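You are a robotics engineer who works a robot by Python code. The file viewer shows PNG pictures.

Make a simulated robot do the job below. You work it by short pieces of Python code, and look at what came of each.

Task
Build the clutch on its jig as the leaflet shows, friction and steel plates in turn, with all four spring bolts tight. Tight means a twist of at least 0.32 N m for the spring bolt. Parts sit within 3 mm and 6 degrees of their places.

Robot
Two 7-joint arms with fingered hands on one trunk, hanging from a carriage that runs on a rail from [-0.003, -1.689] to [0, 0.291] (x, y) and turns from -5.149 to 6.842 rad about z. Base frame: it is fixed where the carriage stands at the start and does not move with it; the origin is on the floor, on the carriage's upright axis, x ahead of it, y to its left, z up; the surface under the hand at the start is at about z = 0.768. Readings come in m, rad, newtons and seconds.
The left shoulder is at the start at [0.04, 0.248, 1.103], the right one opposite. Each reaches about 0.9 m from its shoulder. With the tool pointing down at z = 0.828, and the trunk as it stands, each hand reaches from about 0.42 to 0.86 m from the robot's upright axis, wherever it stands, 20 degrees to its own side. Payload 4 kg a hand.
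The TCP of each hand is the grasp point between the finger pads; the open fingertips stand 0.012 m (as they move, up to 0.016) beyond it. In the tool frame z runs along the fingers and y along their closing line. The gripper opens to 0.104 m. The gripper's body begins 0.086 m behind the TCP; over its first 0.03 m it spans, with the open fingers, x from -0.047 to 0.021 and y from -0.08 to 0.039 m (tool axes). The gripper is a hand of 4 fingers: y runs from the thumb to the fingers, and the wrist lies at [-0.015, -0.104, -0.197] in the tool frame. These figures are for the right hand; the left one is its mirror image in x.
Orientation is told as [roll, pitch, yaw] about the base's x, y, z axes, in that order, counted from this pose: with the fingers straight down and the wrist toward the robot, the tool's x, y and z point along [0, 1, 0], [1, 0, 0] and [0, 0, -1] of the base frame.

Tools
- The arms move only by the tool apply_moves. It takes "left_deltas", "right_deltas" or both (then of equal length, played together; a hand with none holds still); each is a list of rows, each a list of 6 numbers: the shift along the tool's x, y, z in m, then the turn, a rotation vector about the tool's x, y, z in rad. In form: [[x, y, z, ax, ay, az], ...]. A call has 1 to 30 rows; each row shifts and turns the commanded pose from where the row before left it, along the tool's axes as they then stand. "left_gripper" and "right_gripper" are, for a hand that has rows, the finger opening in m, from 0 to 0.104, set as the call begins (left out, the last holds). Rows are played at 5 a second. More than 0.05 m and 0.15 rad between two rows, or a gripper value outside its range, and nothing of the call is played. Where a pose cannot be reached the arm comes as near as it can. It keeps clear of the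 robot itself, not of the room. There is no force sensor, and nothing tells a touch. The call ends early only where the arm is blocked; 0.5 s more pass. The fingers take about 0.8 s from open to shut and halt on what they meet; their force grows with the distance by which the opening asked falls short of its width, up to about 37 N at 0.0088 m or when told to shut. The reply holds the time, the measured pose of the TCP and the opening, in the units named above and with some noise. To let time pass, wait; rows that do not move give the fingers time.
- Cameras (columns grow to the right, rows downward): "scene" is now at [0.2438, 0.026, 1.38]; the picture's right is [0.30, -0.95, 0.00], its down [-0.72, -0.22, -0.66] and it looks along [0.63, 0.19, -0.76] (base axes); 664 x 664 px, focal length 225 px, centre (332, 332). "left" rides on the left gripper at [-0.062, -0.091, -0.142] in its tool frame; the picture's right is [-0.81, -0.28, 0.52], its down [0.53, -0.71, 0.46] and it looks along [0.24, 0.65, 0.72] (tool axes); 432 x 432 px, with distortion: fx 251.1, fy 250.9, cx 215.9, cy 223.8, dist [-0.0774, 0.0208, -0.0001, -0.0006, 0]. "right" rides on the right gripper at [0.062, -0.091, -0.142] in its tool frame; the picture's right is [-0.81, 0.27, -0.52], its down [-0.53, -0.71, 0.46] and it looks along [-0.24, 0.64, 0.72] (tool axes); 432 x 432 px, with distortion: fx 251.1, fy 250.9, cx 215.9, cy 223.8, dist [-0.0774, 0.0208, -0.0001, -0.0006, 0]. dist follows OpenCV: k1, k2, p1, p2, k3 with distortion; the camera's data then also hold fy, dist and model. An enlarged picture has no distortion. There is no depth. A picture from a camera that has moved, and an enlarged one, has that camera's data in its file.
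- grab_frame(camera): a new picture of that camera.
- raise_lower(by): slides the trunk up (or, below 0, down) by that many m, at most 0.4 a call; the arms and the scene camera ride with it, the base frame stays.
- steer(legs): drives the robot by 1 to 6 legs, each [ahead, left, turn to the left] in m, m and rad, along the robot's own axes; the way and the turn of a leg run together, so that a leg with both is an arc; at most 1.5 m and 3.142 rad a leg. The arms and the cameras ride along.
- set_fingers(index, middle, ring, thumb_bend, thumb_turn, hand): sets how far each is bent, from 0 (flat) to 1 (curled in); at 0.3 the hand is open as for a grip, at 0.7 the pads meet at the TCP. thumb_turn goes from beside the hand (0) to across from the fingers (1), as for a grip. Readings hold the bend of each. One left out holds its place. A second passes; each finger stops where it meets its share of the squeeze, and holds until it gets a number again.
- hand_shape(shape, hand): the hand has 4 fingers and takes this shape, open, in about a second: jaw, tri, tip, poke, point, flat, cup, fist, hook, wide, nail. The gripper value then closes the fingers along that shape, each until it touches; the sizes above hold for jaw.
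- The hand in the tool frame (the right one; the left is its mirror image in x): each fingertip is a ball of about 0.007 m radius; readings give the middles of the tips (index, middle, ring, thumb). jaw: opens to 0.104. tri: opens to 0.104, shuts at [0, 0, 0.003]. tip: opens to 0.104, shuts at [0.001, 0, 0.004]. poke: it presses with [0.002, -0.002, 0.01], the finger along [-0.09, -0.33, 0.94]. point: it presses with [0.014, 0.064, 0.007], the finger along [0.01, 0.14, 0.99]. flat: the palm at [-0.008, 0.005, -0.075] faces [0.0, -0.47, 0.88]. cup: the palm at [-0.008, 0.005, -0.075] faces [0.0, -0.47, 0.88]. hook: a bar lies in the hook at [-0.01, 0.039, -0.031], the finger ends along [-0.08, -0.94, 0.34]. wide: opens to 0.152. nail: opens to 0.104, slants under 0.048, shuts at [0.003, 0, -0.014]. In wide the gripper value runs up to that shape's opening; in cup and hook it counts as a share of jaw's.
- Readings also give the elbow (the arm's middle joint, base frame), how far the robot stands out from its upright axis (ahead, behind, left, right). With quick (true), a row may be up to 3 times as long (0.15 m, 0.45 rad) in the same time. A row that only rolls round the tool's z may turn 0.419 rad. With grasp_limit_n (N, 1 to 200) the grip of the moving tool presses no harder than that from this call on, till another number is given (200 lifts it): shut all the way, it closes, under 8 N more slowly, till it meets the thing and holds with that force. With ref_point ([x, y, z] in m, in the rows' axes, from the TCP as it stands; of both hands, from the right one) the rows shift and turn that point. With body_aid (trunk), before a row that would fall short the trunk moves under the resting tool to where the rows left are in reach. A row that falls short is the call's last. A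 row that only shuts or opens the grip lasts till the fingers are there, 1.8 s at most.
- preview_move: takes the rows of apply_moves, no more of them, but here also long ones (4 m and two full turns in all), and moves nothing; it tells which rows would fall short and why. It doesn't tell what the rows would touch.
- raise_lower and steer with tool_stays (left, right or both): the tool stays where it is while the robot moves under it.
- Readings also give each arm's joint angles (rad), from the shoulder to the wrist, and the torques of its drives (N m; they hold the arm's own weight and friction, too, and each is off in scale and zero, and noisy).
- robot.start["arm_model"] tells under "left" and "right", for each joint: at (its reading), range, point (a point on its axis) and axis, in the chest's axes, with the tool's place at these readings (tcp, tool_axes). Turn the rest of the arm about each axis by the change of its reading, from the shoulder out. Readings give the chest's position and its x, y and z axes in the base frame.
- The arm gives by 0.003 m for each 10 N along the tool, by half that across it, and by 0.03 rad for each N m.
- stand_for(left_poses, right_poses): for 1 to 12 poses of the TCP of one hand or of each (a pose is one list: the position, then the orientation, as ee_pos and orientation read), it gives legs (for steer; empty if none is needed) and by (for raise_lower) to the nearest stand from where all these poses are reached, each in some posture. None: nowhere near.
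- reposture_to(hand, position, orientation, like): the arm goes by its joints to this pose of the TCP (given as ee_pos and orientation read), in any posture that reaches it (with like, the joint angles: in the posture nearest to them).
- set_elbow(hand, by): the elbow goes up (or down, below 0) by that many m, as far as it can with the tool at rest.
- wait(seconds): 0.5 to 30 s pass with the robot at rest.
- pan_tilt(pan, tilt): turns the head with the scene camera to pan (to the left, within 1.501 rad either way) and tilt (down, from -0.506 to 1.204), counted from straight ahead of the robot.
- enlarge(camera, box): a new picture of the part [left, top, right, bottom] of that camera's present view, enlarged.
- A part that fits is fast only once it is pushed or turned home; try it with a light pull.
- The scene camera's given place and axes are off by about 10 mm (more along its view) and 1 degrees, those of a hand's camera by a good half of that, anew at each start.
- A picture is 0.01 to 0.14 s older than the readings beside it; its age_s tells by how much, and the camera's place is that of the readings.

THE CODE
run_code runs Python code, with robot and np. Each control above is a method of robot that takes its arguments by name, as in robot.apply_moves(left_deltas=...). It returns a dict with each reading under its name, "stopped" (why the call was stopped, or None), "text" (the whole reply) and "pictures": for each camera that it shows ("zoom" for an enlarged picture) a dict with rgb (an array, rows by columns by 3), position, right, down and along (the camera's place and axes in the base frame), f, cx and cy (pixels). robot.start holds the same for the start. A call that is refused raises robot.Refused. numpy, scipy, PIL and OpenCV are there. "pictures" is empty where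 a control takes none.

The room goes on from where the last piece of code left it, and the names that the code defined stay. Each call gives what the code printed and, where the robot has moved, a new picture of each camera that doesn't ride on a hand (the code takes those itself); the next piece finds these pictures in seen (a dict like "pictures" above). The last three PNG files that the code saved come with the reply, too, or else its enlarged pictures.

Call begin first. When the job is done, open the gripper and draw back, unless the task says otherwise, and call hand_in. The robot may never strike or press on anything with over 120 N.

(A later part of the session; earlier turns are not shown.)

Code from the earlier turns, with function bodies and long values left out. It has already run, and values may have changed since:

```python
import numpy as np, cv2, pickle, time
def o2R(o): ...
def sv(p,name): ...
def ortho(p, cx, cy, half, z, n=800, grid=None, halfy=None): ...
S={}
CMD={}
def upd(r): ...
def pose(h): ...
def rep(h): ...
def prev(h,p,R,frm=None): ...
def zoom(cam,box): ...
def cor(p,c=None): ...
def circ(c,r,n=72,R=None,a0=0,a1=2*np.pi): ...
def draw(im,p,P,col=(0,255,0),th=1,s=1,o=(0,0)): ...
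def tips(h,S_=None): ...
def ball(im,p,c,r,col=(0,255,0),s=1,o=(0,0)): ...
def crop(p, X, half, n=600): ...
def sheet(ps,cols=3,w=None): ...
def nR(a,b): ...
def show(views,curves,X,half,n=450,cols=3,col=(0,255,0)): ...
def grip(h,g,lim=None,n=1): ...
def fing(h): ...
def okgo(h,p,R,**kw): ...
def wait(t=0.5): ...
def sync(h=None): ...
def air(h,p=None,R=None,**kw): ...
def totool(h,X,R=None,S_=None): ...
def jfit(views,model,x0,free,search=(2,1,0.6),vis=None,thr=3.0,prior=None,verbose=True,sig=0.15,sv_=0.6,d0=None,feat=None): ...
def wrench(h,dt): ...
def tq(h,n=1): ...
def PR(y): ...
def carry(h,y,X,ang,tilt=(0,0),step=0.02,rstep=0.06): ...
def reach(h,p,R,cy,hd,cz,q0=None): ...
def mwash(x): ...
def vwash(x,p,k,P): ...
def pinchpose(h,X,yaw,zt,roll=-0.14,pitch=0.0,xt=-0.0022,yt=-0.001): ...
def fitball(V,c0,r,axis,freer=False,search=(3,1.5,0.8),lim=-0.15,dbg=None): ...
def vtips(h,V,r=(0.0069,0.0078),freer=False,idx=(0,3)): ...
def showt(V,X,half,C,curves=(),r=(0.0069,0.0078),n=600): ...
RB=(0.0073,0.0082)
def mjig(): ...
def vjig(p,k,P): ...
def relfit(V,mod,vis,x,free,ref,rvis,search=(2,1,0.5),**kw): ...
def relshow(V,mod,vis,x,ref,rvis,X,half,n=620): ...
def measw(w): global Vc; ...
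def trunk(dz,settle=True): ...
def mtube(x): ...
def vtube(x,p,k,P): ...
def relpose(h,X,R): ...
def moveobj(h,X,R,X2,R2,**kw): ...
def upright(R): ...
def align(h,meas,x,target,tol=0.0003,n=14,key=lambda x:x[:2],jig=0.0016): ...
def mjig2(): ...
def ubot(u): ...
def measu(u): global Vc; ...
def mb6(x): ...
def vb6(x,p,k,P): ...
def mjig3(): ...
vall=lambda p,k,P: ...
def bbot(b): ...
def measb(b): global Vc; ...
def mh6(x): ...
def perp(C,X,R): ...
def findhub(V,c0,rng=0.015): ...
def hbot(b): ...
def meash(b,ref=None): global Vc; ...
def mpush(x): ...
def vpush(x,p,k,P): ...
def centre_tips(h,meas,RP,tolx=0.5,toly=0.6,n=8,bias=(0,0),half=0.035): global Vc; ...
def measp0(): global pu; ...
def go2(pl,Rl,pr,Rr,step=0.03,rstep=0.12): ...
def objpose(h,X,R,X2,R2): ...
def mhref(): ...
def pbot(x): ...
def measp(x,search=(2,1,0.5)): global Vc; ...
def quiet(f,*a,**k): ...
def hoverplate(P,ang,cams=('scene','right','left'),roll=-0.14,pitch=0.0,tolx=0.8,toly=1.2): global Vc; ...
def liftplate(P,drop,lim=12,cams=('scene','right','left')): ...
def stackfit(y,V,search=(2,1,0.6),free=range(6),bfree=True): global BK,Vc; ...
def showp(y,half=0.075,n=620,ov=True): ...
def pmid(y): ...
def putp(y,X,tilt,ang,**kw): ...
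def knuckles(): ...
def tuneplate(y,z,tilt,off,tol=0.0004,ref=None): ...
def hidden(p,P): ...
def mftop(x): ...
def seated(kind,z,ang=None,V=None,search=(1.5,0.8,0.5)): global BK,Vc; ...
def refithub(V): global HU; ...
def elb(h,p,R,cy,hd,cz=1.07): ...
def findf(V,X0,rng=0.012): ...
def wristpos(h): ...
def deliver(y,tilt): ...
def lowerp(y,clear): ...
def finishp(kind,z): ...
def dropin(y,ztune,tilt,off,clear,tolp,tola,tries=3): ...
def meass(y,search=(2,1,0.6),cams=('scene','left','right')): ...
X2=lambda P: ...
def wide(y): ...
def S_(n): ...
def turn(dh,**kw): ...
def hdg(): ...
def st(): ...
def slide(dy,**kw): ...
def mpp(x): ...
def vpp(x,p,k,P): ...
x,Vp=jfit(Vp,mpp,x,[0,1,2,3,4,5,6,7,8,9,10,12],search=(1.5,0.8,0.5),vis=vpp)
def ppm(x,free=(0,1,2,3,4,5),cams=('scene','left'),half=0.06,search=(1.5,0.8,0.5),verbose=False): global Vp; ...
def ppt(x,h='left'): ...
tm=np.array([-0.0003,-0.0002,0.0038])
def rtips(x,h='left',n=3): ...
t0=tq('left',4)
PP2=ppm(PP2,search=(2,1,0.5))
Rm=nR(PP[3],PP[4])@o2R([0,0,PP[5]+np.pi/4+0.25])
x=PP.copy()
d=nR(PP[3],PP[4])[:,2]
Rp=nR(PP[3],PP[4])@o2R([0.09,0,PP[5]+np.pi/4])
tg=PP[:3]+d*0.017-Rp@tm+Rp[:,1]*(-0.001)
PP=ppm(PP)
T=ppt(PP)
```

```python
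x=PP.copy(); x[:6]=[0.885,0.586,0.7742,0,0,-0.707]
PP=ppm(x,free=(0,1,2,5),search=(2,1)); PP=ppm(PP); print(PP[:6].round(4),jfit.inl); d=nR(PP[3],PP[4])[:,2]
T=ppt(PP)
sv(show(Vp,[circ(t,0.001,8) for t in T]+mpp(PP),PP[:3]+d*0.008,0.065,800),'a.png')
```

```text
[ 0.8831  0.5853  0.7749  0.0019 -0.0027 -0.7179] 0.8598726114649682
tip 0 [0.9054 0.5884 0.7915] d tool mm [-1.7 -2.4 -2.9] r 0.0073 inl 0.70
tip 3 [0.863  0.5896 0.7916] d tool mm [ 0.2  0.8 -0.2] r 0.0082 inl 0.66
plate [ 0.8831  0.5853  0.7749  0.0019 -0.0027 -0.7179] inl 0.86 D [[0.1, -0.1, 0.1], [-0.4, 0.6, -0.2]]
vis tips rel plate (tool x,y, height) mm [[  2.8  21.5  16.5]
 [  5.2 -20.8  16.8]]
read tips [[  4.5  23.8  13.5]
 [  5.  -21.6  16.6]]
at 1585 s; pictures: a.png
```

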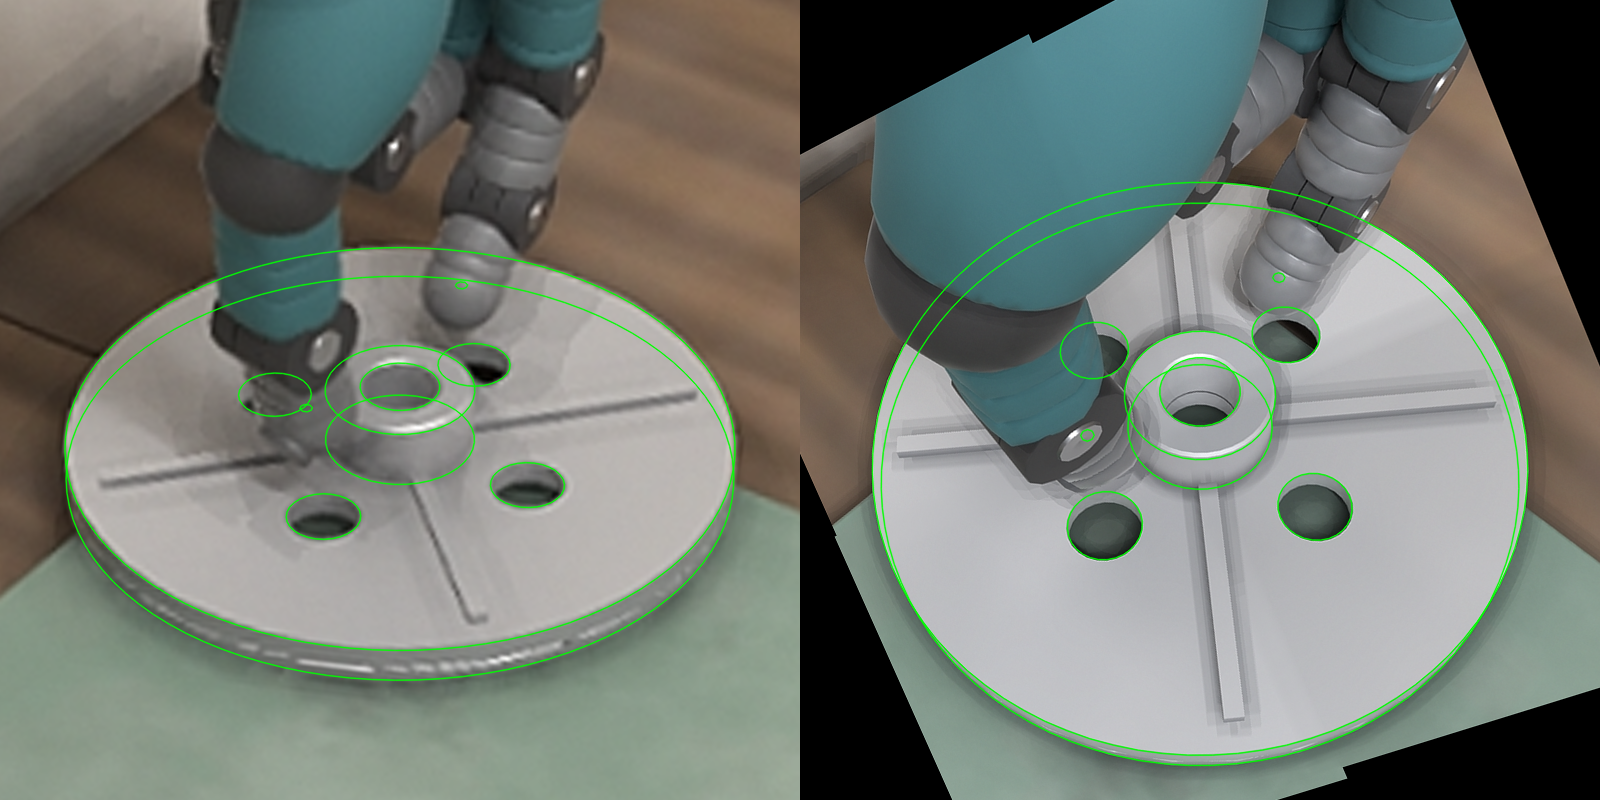

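```python
def showb(V,x,h='left',half=0.04,n=800,T=None,mod=None,X=None):
    T=tips(h)[[0,3]] if T is None else T; out=[]
    for p in V:
        q=crop(p,x[:3]+[0,0,0.008] if X is None else X,half,n)
        for t,r in zip(T,RB): ball(q['rgb'],q,t,r,(255,0,0))
        if mod:
            for P in mod(x): draw(q['rgb'],q,P)
        out.append(q)
    return sheet(out,3)
PP[3:5]=0; d=np.array([0,0,1.])
Rp=o2R([0.05,0,PP[5]+np.pi/4])
tg=PP[:3]+d*0.0155-Rp@tm+Rp[:,1]*(-0.0004)
air('left',tg,Rp); print(wristpos('left')); r_=rtips(PP); print(r_.round(1))
PP=ppm(PP); print(PP[:6].round(4),jfit.inl,(jfit.D*1000).round(1).tolist())
sv(showb(Vp,PP),'a.png')
```

```text
left p [0.8833 0.5849 0.7941] o [ 0.051 -0.001  0.067] err mm [ 0.4 -0.5 -0.1] rad [ 0.001 -0.001 -0.001] gap 0.0299
[0.779  0.5829 0.9915]
[[ -0.2  22.5  15.4]
 [  0.3 -22.9  16. ]]
[ 0.8825  0.585   0.7755  0.0014 -0.002  -0.7174] 0.8559139784946237 [[0.1, -0.0, 0.1], [-0.3, 0.2, -0.5]]
at 1587 s; pictures: scene, a.png
```

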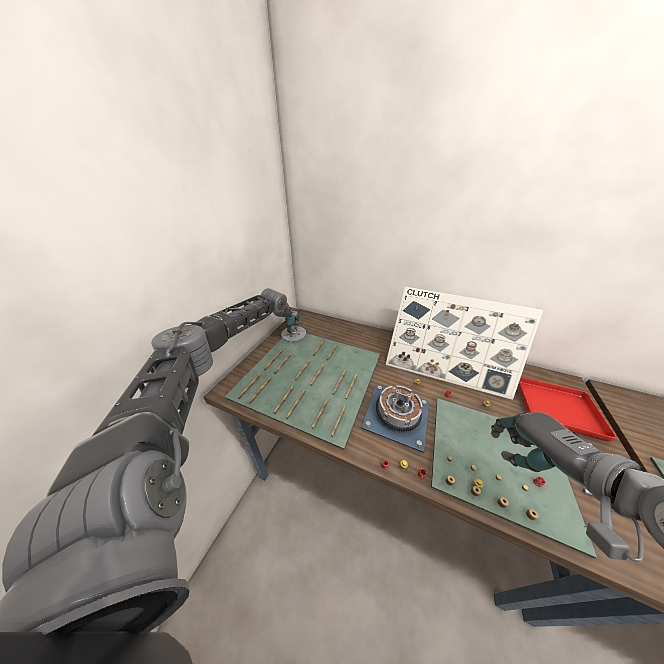

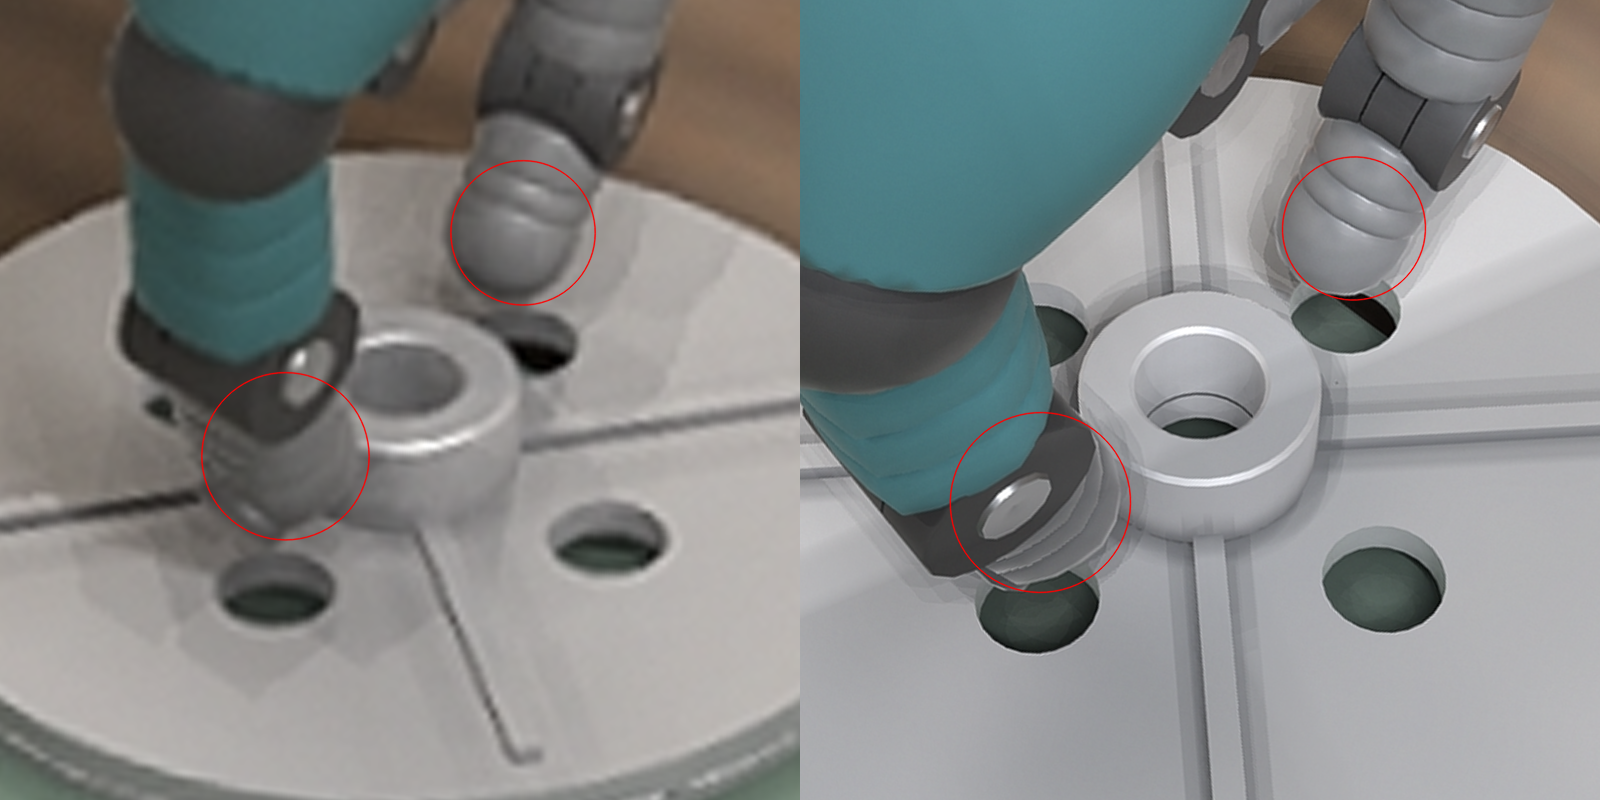

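```python
PP[2]=0.775; trunk(-0.003); t0=tq('left',4)
for i in range(8):
    trunk(-0.001); F=wrench('left',tq('left',2)-t0)
    print(i,np.round(F[:3],2),rtips(PP,n=1).round(1).tolist(),S['chest position'][2])
    if abs(F[2])>1.5: break
PP2=ppm(PP); print(PP2[:6].round(4),jfit.inl,(jfit.D*1000).round(1).tolist()); fing('left')
sv(showb(Vp,PP2,half=0.035),'a.png')
```

```text
0 [ 0.1  -0.12 -0.3 ] [[0.2, 23.7, 11.3], [0.7, -21.7, 12.1]] 1.087
1 [-0.05 -0.34  0.07] [[0.5, 23.3, 10.4], [1.0, -22.1, 11.2]] 1.087
2 [-0.13 -0.39  0.09] [[0.5, 23.1, 8.5], [1.0, -22.3, 9.3]] 1.087
3 [ 0.21  0.15 -0.37] [[0.5, 23.7, 8.0], [1.0, -21.7, 8.8]] 1.085
4 [-0.33 -0.42  0.46] [[0.2, 23.3, 7.4], [1.2, -21.3, 8.2]] 1.085
5 [ 0.6  -0.11 -0.78] [[0.2, 22.5, 6.2], [1.2, -22.1, 7.0]] 1.0831
6 [-0.07 -0.32  0.15] [[0.1, 22.2, 5.5], [1.1, -22.4, 6.3]] 1.0838
7 [ 0.15 -0.6   0.1 ] [[0.4, 23.5, 3.4], [1.4, -21.1, 4.2]] 1.0822
[ 0.8832  0.5858  0.775   0.0018 -0.0046 -0.7239] 0.8231132075471698 [[0.1, -0.0, 0.2], [-0.5, 0.0, -0.8]]
left tip gap 0.0308 bend [0.58, 0.93, 0.95, 0.58, 1.0] tips mm [[-0.7, 22.3, 3.7], [9.5, -4.0, -47.2], [25.2, -7.1, -56.5], [0.3, -22.3, 3.1]]
at 1612 s; pictures: scene, a.png
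```

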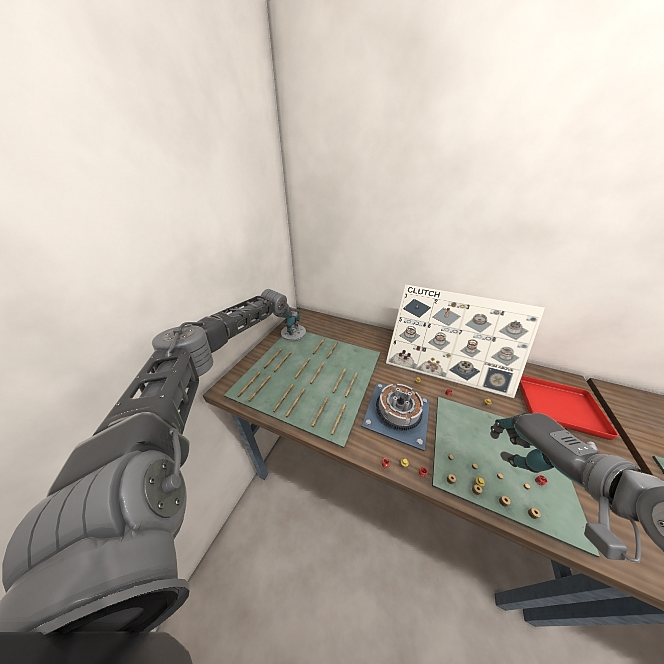

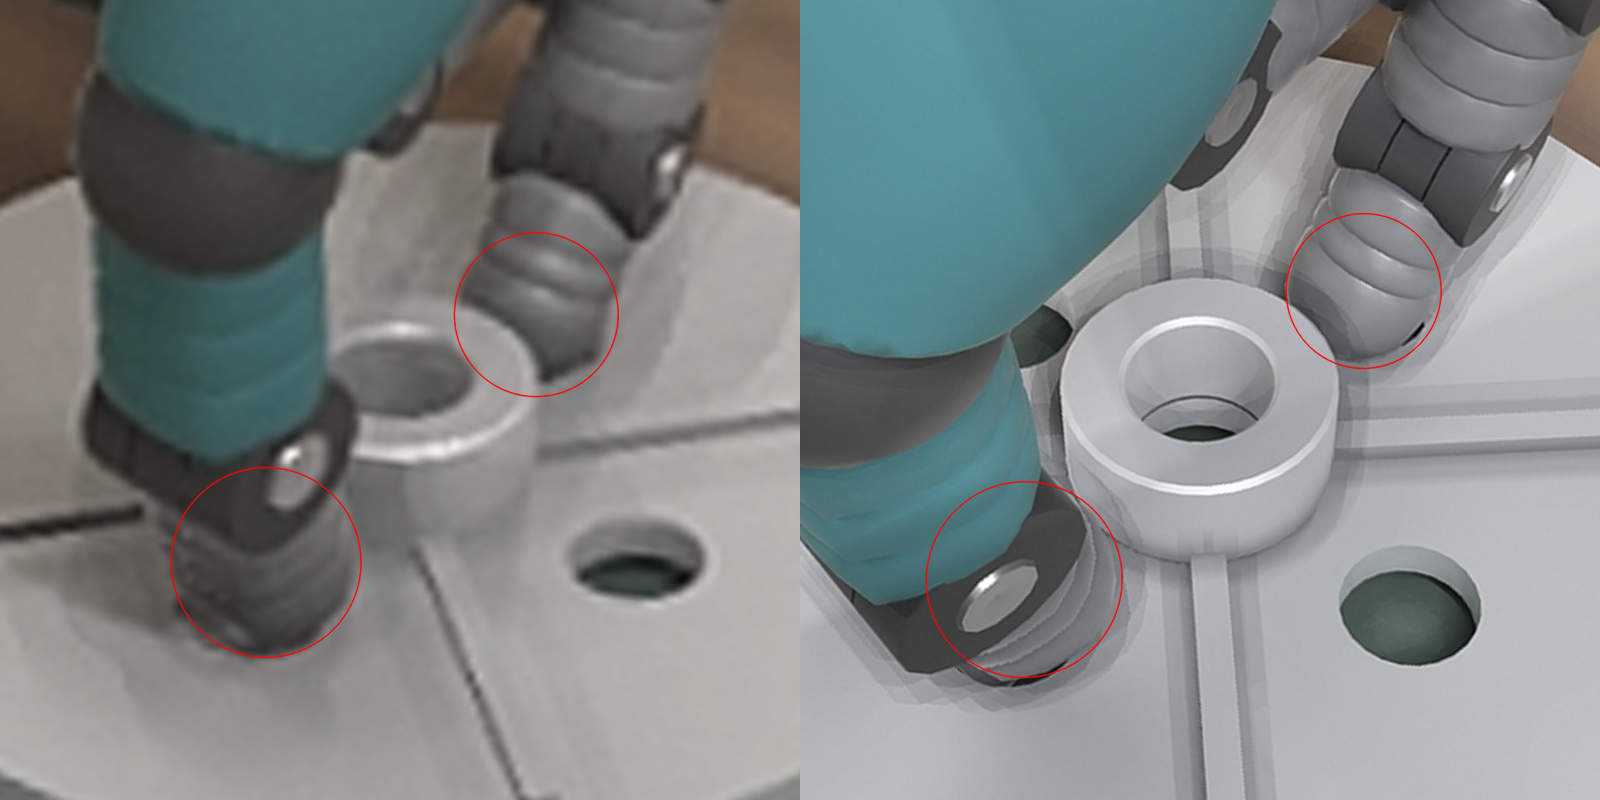

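```python
trunk(0.0022); print(rtips(PP,n=2).round(1).tolist())
grip('left',0.0,6); wait(); fing('left'); print(wrench('left',tq('left',2)-t0).round(2))
PP2=ppm(PP); print(PP2[:6].round(4),rtips(PP2,n=1).round(1).tolist()); a=showb(Vp,PP2,half=0.035,n=600)
for dz in (0.002,0.004):
    trunk(dz); PP2[2]+=dz*0.8; PP2=ppm(PP2,search=(2,1,0.5)); print(PP2[:6].round(4),'%.2f'%jfit.inl,rtips(PP2,n=1).round(1).tolist(),wrench('left',tq('left',1)-t0).round(2))
wait(2); PP2=ppm(PP2,search=(2,1,0.5)); print(PP2[:6].round(4),'%.2f'%jfit.inl,rtips(PP2,n=1).round(1).tolist()); fing('left')
sv(np.vstack([a,showb(Vp,PP2,half=0.06,n=600,mod=mpp)]),'a.png')
```

```text
[[0.1, 23.2, 6.3], [1.1, -21.4, 7.1]]
left tip gap 0.0234 bend [0.62, 0.97, 0.99, 0.61, 1.0] tips mm [[-0.3, 17.2, 2.8], [7.8, -3.6, -52.8], [24.6, -5.6, -60.1], [1.0, -18.8, 2.9]]
[ 0.37 -1.26  1.06  0.08 -0.01  0.1 ]
[ 0.8831  0.5863  0.7747  0.0013 -0.0026 -0.722 ] [[-1.5, 18.2, 7.7], [-0.2, -17.8, 7.7]]
[ 0.883   0.5864  0.7748 -0.0032  0.0055 -0.7289] 0.86 [[-0.2, 17.5, 9.6], [1.2, -18.5, 9.4]] [-0.21 -0.01 -0.85  0.03  0.    0.01]
[ 0.882   0.5858  0.7797 -0.0374  0.0084 -0.718 ] 0.84 [[-1.0, 17.1, 8.5], [0.3, -18.9, 8.1]] [-0.06 -0.68 -0.85  0.08  0.01  0.03]
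[ 0.8821  0.5858  0.7797 -0.0379  0.0084 -0.7167] 0.88 [[-1.0, 17.0, 8.5], [0.3, -19.0, 8.2]]
left tip gap 0.0234 bend [0.62, 0.97, 0.99, 0.61, 1.0] tips mm [[-0.3, 17.2, 2.8], [7.8, -3.6, -52.8], [24.6, -5.6, -60.1], [1.0, -18.8, 2.9]]
at 1624 s; pictures: scene, a.png
```

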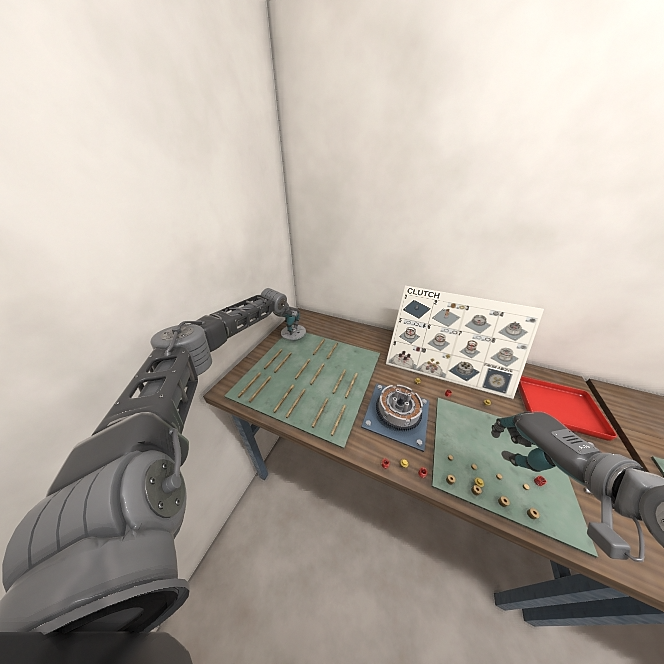

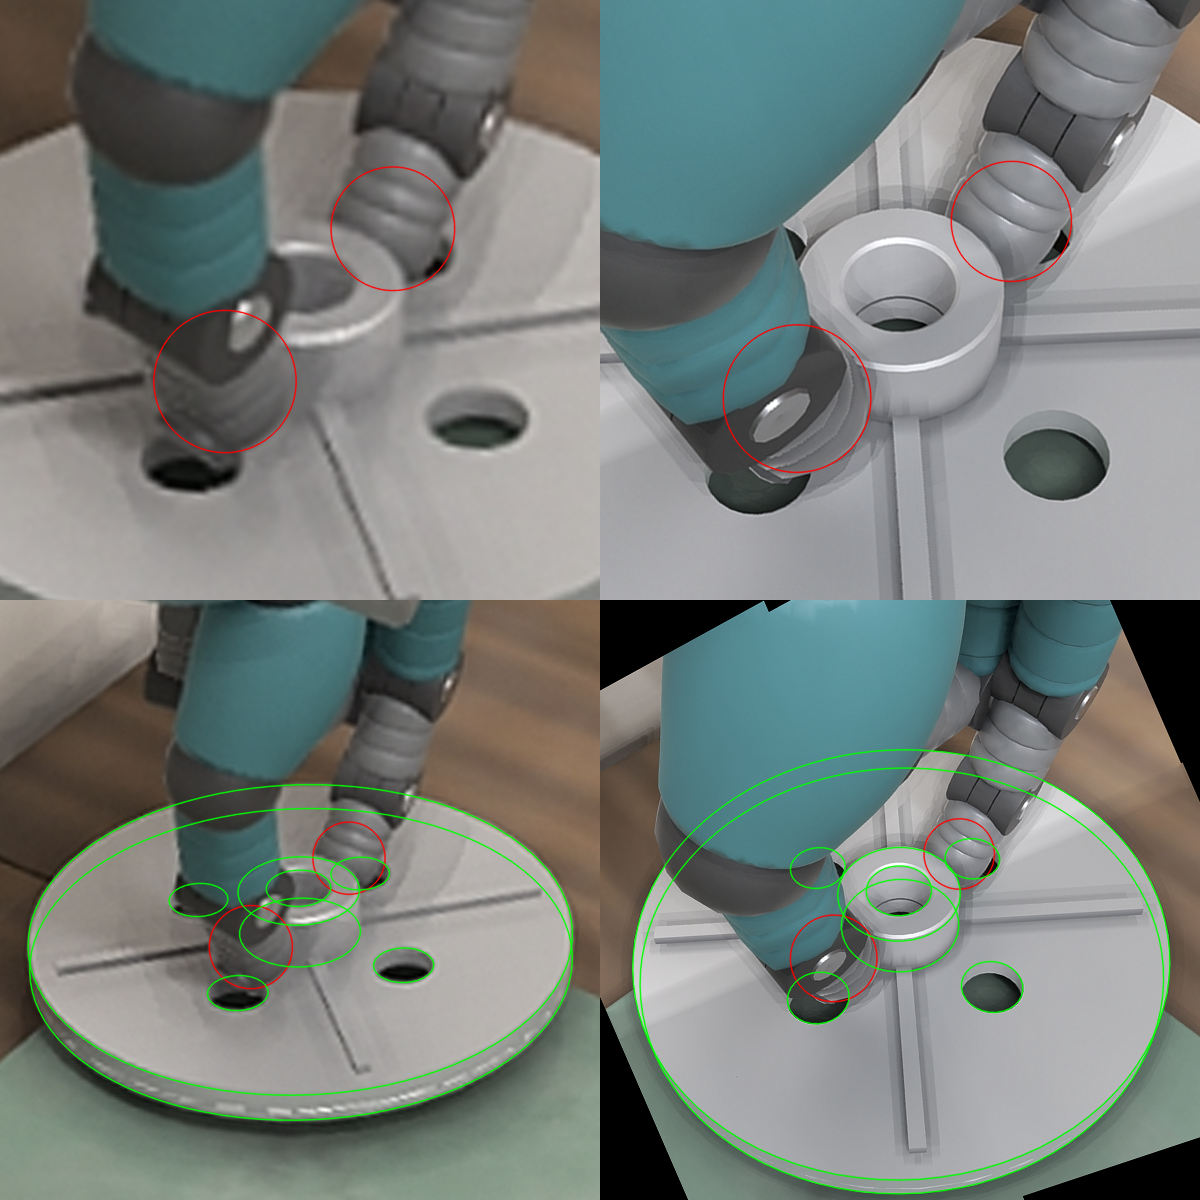

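```python
def ppin(x,h='left'):
    a,B=totool(h,x[:3],PR(x)); return a,B
def ppx(aB,h='left'):
    p,R=pose(h); X=p+R@aB[0]; Rr=R@aB[1]; n=Rr[:,2]; ax=np.cross([0,0,1],n); s=np.linalg.norm(ax); rv=ax/(s+1e-12)*np.arcsin(s)
    Q=nR(rv[0],rv[1]).T@Rr; x=PP.copy(); x[:3]=X; x[3:5]=rv[:2]; x[5]=np.arctan2(Q[1,0],Q[0,0]); return x
def pchk(cams=('scene','left')):
    global G,PP2
    PP2=ppm(ppx(G),search=(3,1.5,0.6),cams=cams); G=ppin(PP2)
    print(PP2[:6].round(4),'inl %.2f'%jfit.inl,'in tool',(G[0]*1000).round(1),(G[1][:,2]).round(3),'gap',S['left_finger_gap'],'t',S['time_s'])
G=ppin(PP2); print((G[0]*1000).round(1),G[1][:,2].round(3))
trunk(0.03); sync(); pchk()
okgo('left',[0.78,0.42,CMD['left'][0][2]],o2R([0.085,0,-0.1]),step=0.02,rstep=0.05); wait(); pchk(); st()
sv(showb(Vp,PP2,half=0.07,n=600,mod=mpp),'a.png')
```

```text
[ 0.7  0.2 11.3] [ 0.088  0.01  -0.996]
[ 0.8831  0.586   0.8098 -0.0458  0.0275 -0.7636] inl 0.86 in tool [-0.5  0.6 11.2] [ 0.095  0.029 -0.995] gap 0.0216 t 1625.6000999999999
left p [0.7794 0.4187 0.8213] o [ 0.082  0.001 -0.099] err mm [-0.6 -1.3  0.3] rad [-0.003  0.001  0.001] gap 0.0195
[ 0.7801  0.4196  0.8093 -0.0367  0.0157 -0.8959] inl 0.86 in tool [-0.4  0.8 12.3] [ 0.118  0.01  -0.993] gap 0.0195 t 1628.6000999999999
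chest [-0.0003, 0.1875, 1.1163] hd -0.701 elbows [0.4144, 0.5782, 1.2021] [0.0719, -0.2819, 1.0892] so [0.645, 0.094, 0.73, 0.389]
at 1629 s; pictures: scene, a.png
```

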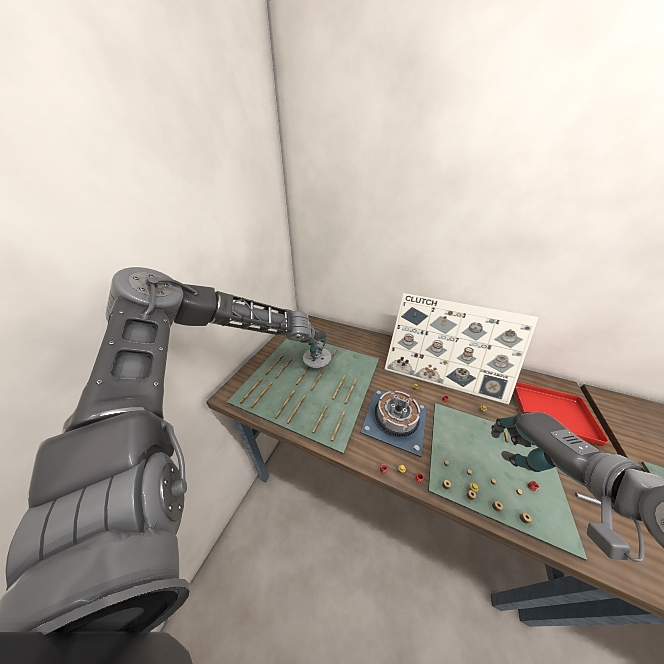

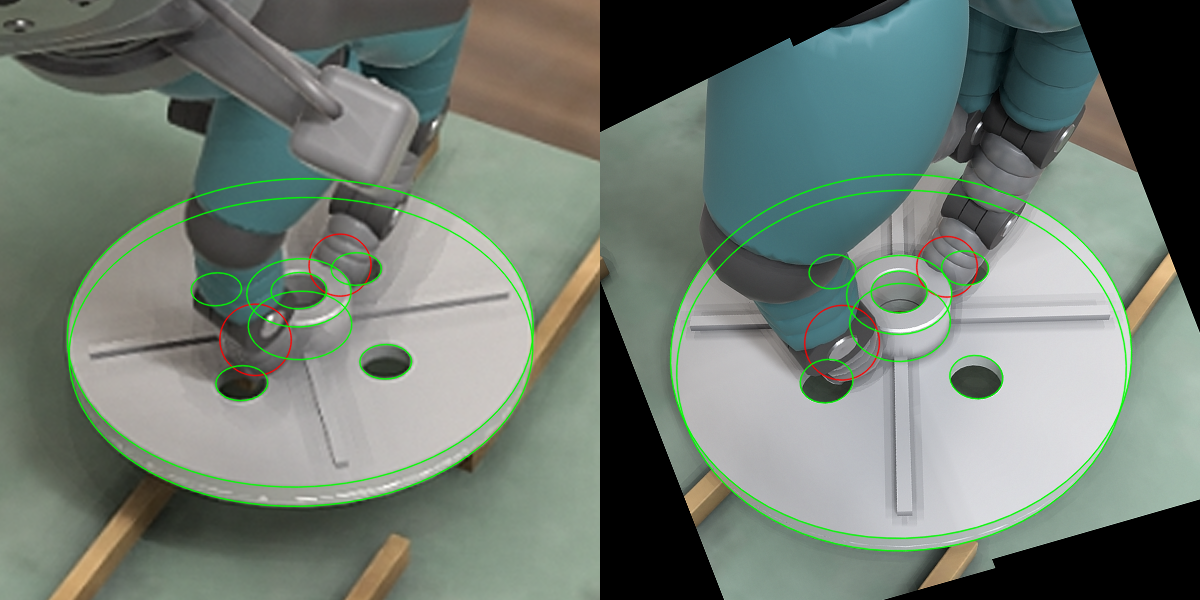

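```python
p=cor(zoom('scene',[230,320,390,480]))
im=ortho(p,0.70,0.42,0.23,0.776,n=800,grid=0.05)
sv(im,'a.png'); fing('left')
```

```text
left tip gap 0.0195 bend [0.63, 1.0, 1.0, 0.63, 1.0] tips mm [[-1.0, 15.9, 4.0], [7.5, -1.1, -59.2], [25.4, -4.4, -66.0], [0.4, -17.9, 2.4]]
at 1629 s; pictures: a.png
```

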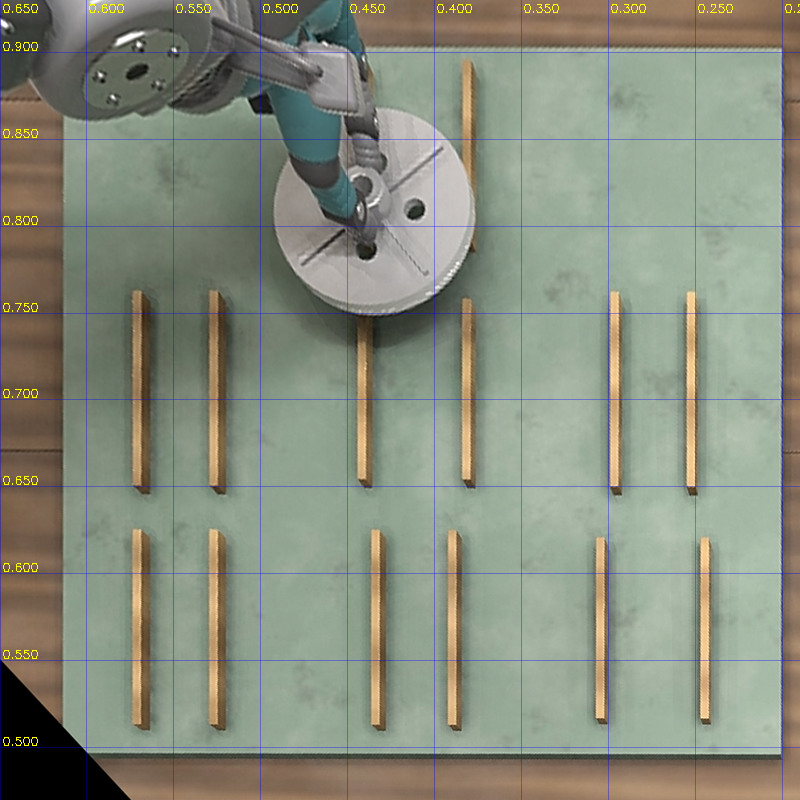

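```python
trunk(-0.022,settle=False); pchk(); fing('left')
sv(showb(Vp,PP2,half=0.07,n=600,mod=mpp),'a.png')
```

```text
[ 0.7801  0.4194  0.7879 -0.0361  0.0143 -0.8956] inl 0.87 in tool [-1.2  0.8 12.6] [ 0.117  0.01  -0.993] gap 0.0195 t 1629.5001
left tip gap 0.0195 bend [0.63, 1.0, 1.0, 0.63, 1.0] tips mm [[-1.0, 15.9, 4.0], [7.5, -1.1, -59.2], [25.4, -4.4, -66.0], [0.4, -17.9, 2.4]]
at 1630 s; pictures: scene, a.png
```

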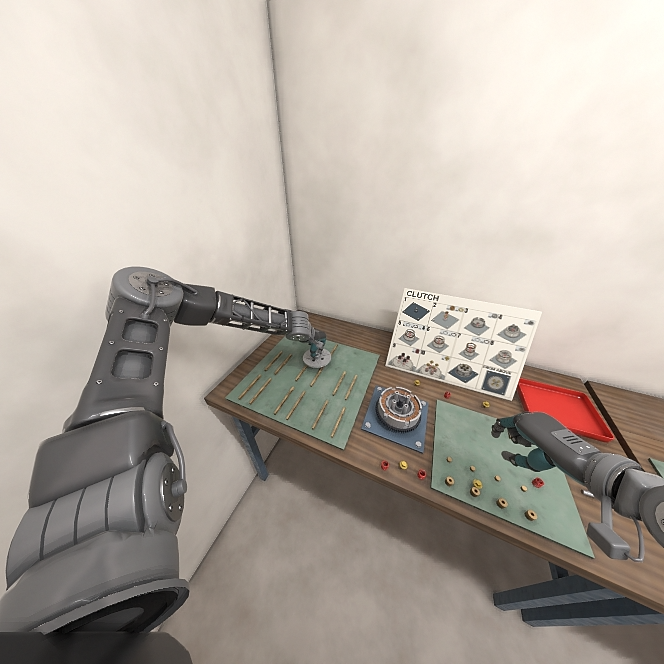

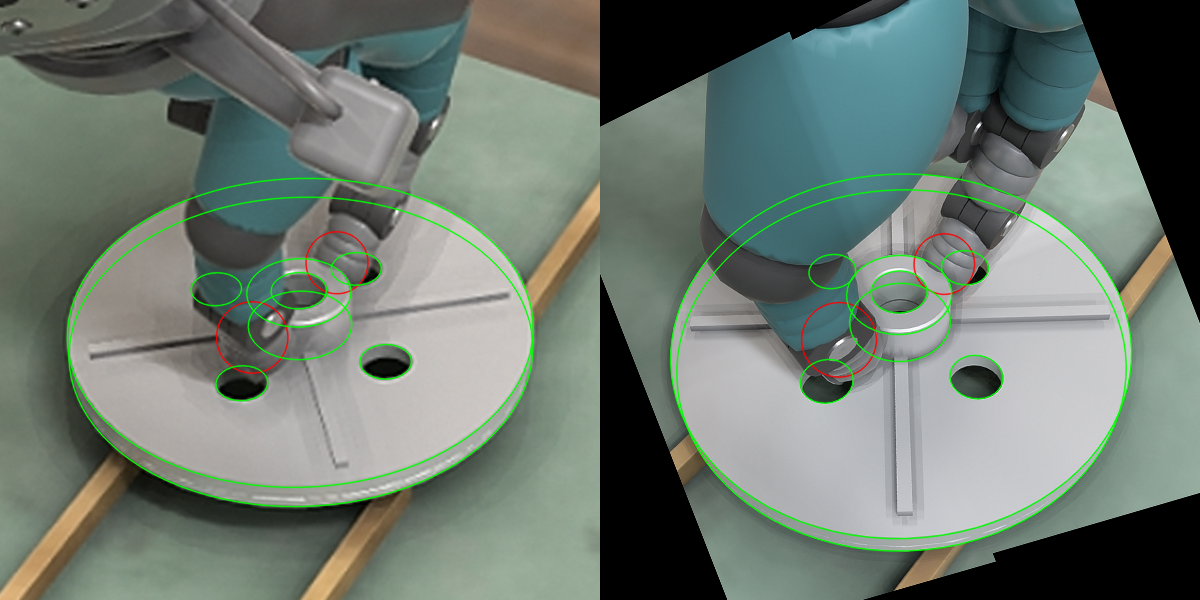

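```python
sync(); z=CMD['left'][0][2]+0.001
okgo('left',[0.705,0.41,z],o2R([0.115,0,-0.35]),step=0.015,rstep=0.05); wait(); pchk(); st(); fing('left')
if PP2[2]>0.7855:
    okgo('left',[0.705,0.276,z],o2R([0.115,0,-0.83]),step=0.015,rstep=0.05); wait(); pchk(); st(); fing('left')
sv(showb(Vp,PP2,half=0.07,n=600,mod=mpp),'a.png')
```

```text
left p [0.7048 0.4102 0.8016] o [ 0.116  0.007 -0.347] err mm [-0.2  0.2  0.1] rad [0.003 0.006 0.003] gap 0.0192
[ 0.7062  0.4104  0.7881 -0.0112  0.0168 -1.1388] inl 0.86 in tool [-1.1  0.8 13.7] [ 0.131  0.006 -0.991] gap 0.0192 t 1631.7001
chest [-0.0004, 0.1876, 1.0966] hd -0.701 elbows [0.3793, 0.5773, 1.2319] [0.0731, -0.2824, 1.0711] so [0.645, 0.094, 0.669, 0.389]
left tip gap 0.0192 bend [0.63, 1.0, 1.0, 0.63, 1.0] tips mm [[-1.0, 15.9, 4.0], [7.5, -1.1, -59.2], [25.4, -4.4, -66.0], [0.4, -17.9, 2.4]]
left p [0.7057 0.2753 0.7975] o [ 0.118  0.004 -0.83 ] err mm [ 0.7 -0.7 -4. ] rad [ 0.005  0.    -0.   ] gap 0.0192
[ 0.7051  0.2762  0.7877 -0.008   0.0232 -1.6214] inl 0.88 in tool [-1.2 -0.8  9.8] [ 0.139  0.007 -0.99 ] gap 0.0192 t 1634.6000999999999
chest [-0.0001, 0.188, 1.097] hd -0.701 elbows [0.4366, 0.4991, 1.2475] [0.071, -0.2832, 1.0719] so [0.645, 0.094, 0.604, 0.389]
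left tip gap 0.0192 bend [0.63, 1.0, 1.0, 0.63, 1.0] tips mm [[-1.0, 15.9, 4.0], [7.5, -1.1, -59.2], [25.4, -4.4, -66.0], [0.4, -17.9, 2.4]]
at 1635 s; pictures: scene, a.png
```

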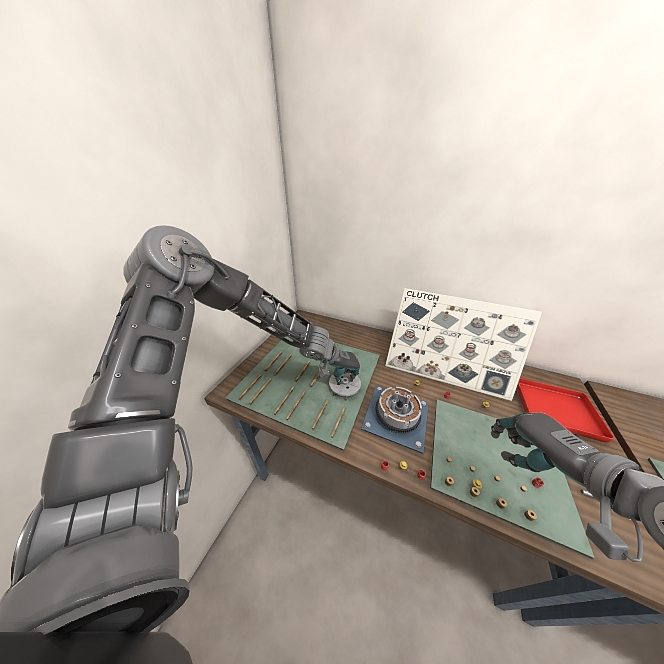

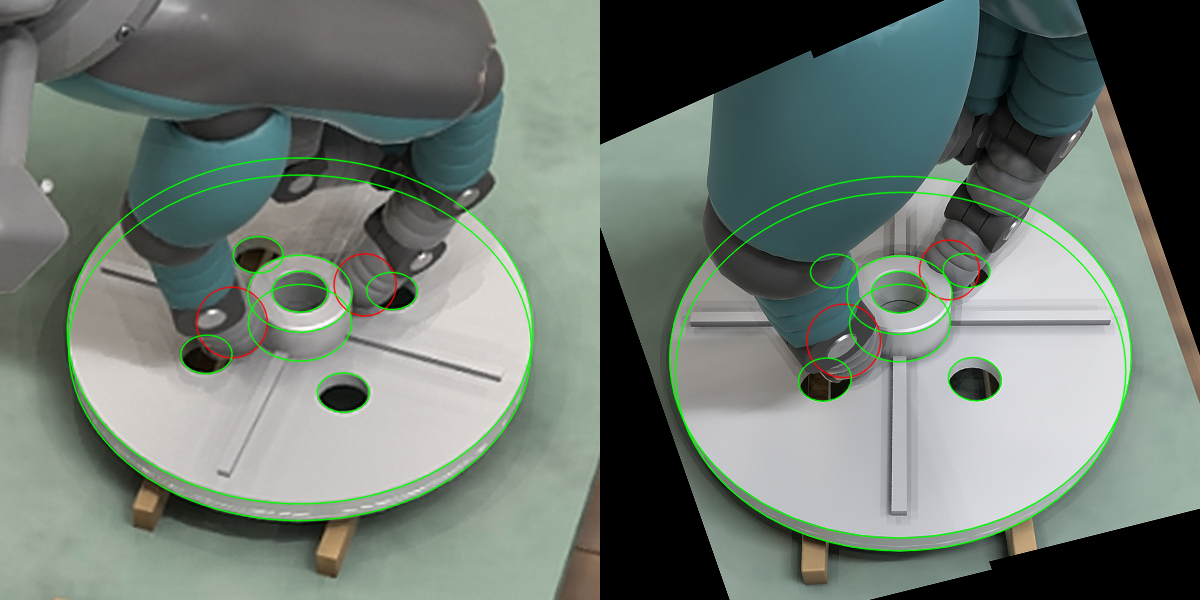

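```python
rep('left'); grip('left',0.030,200); wait(); trunk(0.045); sync(); fing('left')
PP=ppm(PP2,search=(2,1,0.5)); print(PP[:6].round(4),jfit.inl)
slide(-0.13,tool_stays='left'); turn(0.35,tool_stays='left'); upd(robot.pan_tilt(pan=0.75,tilt=0.85)); rep('left'); rep('right'); print(S['left_joint angles'])
```

```text
left p [0.7057 0.2756 0.7976] o [ 0.117  0.003 -0.829] err mm [ 0.7 -0.4 -3.9] rad [0.004 0.001 0.001] gap 0.0192
left tip gap 0.0308 bend [0.58, 0.93, 0.95, 0.59, 1.0] tips mm [[-0.4, 21.5, 4.2], [9.6, -4.1, -47.2], [25.4, -6.8, -56.2], [0.5, -23.6, 2.8]]
[ 0.7062  0.2765  0.7827 -0.0004 -0.0034 -1.6105] 0.9401088929219601
chest [-0.0001, 0.0582, 1.1411] hd -0.701 elbows [0.4321, 0.3266, 1.3327] [0.0712, -0.4151, 1.1162] so [0.645, 0.094, 0.685, 0.389]
chest [-0.0001, 0.0584, 1.1406] hd -0.351 elbows [0.3941, 0.373, 1.3009] [0.2261, -0.3607, 1.1165] so [0.645, 0.094, 0.536, 0.389]
left p [0.7056 0.2752 0.8431] o [ 0.113  0.002 -0.831] err mm [ 0.1 -0.1  0.1] rad [-0.001 -0.001  0.   ] gap 0.0308
right p [ 0.6099 -0.0261  0.9999] o [-0.004 -0.353  0.922] err mm [ 0.1 -0.2  0.1] rad [0. 0. 0.] gap 0.0217
[-0.831, 2.567, -0.148, 1.573, 0.895, 0.319, 1.213]
at 1646 s; pictures: scene, 6152_zoom.png, 6153_zoom.png, 6154_zoom.png
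```

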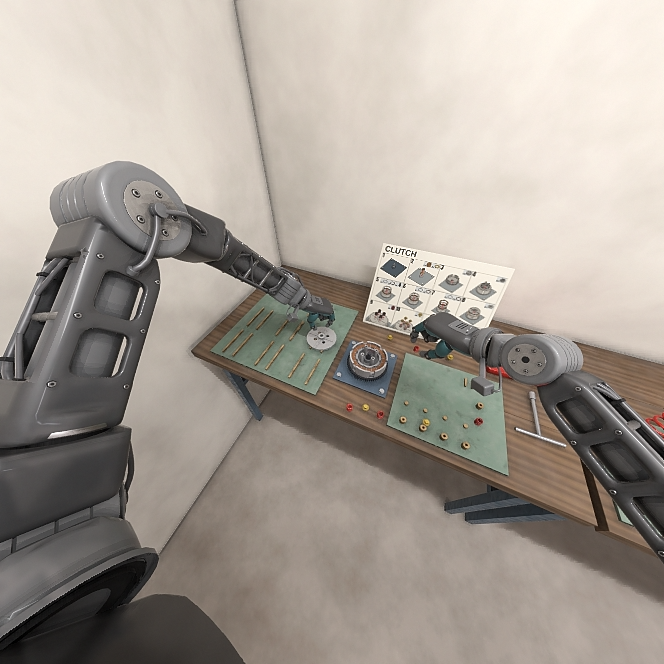

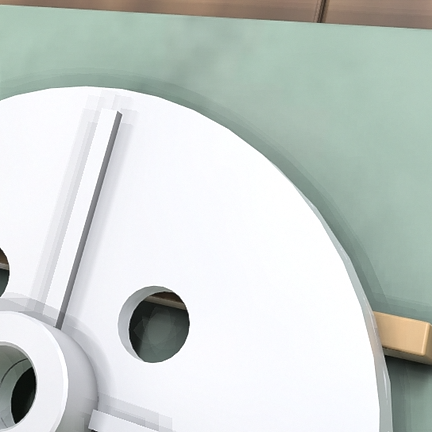

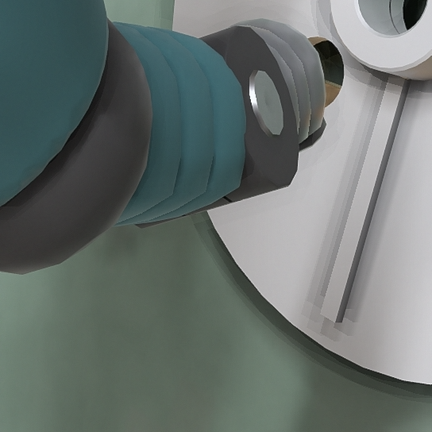

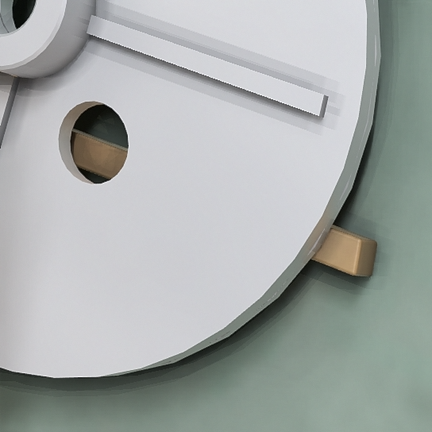

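```python
for b in (-0.12,-0.12,-0.06):
    r=upd(robot.set_elbow(hand='left',by=b)); print(r['stopped'],S['left_elbow'],S['left_joint angles'])
    if S['left_elbow'][1]>0.56: break
sync(); rep('left')
```

```text
None [0.3493, 0.5088, 1.1861] [-1.082, 1.955, 0.668, 1.574, -1.295, 0.485, 2.826]
None [0.351, 0.5101, 1.1777] [-1.093, 1.941, 0.702, 1.578, -1.314, 0.506, 2.834]
None [0.3485, 0.514, 1.1712] [-1.166, 1.922, 0.791, 1.574, -1.358, 0.527, 2.847]
left p [0.7068 0.2747 0.8435] o [ 0.115  0.002 -0.831] err mm [0. 0. 0.] rad [0. 0. 0.] gap 0.0308
at 1651 s; pictures: scene
```

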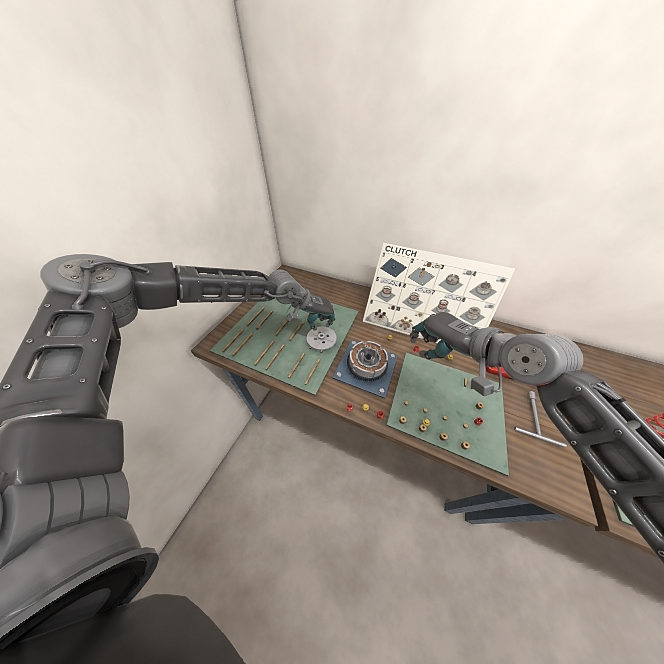

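```python
air('left',[0.66,0.33,0.99],[0,0,-0.5]); slide(-0.07)
Rt=o2R([0,0,-0.3]); pt=np.array([0.66,0.27,0.99]); c=S['chest position']
q,e=reach('left',pt,Rt,c[1],hdg(),c[2],np.array([0.867,1.182,-0.529,1.134,0.646,-1.428,0.972])); print(q,e,S['left_joint angles'])
```

```text
left p [0.6588 0.3296 0.9901] o [-0.001  0.002 -0.501] err mm [-1.2 -0.4  0.1] rad [ 0.     0.002 -0.001] gap 0.0308
chest [0.0004, -0.0121, 1.1366] hd -0.352 elbows [0.267, 0.4378, 1.3142] [0.2279, -0.4307, 1.1132] so [0.645, 0.094, 0.594, 0.388]
[ 0.49  1.54 -0.34  1.85  1.36 -1.12  0.38] 0.0 [-0.136, 2.194, -0.188, 1.799, -0.916, 0.51, 3.025]
at 1654 s; pictures: scene
```

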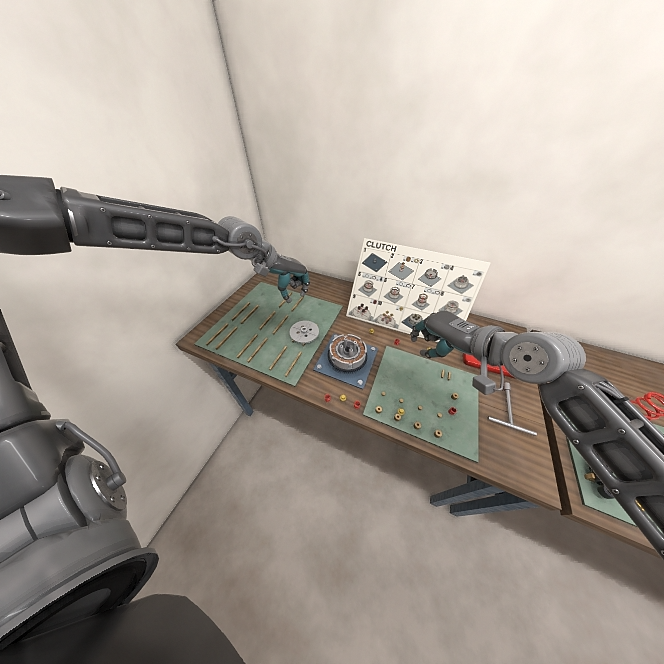

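```python
r=upd(robot.reposture_to(hand='left',position=[0.66,0.27,0.99],orientation=[0,0,-0.3],like=[0.8,1.2,-0.45,1.8,1.0,-1.3,0.3])); sync(); print(r['stopped'],S['left_joint angles']); st(); rep('left')
```

```text
None [0.305, 1.522, -0.148, 1.85, 1.342, -1.127, 0.37]
chest [0.0002, -0.0133, 1.14] hd -0.352 elbows [0.2706, 0.498, 1.129] [0.2254, -0.4317, 1.1149] so [0.645, 0.094, 0.636, 0.388]
left p [0.6605 0.269  0.99  ] o [ 0.004  0.    -0.307] err mm [0. 0. 0.] rad [0. 0. 0.] gap 0.0308
at 1658 s; pictures: scene
```

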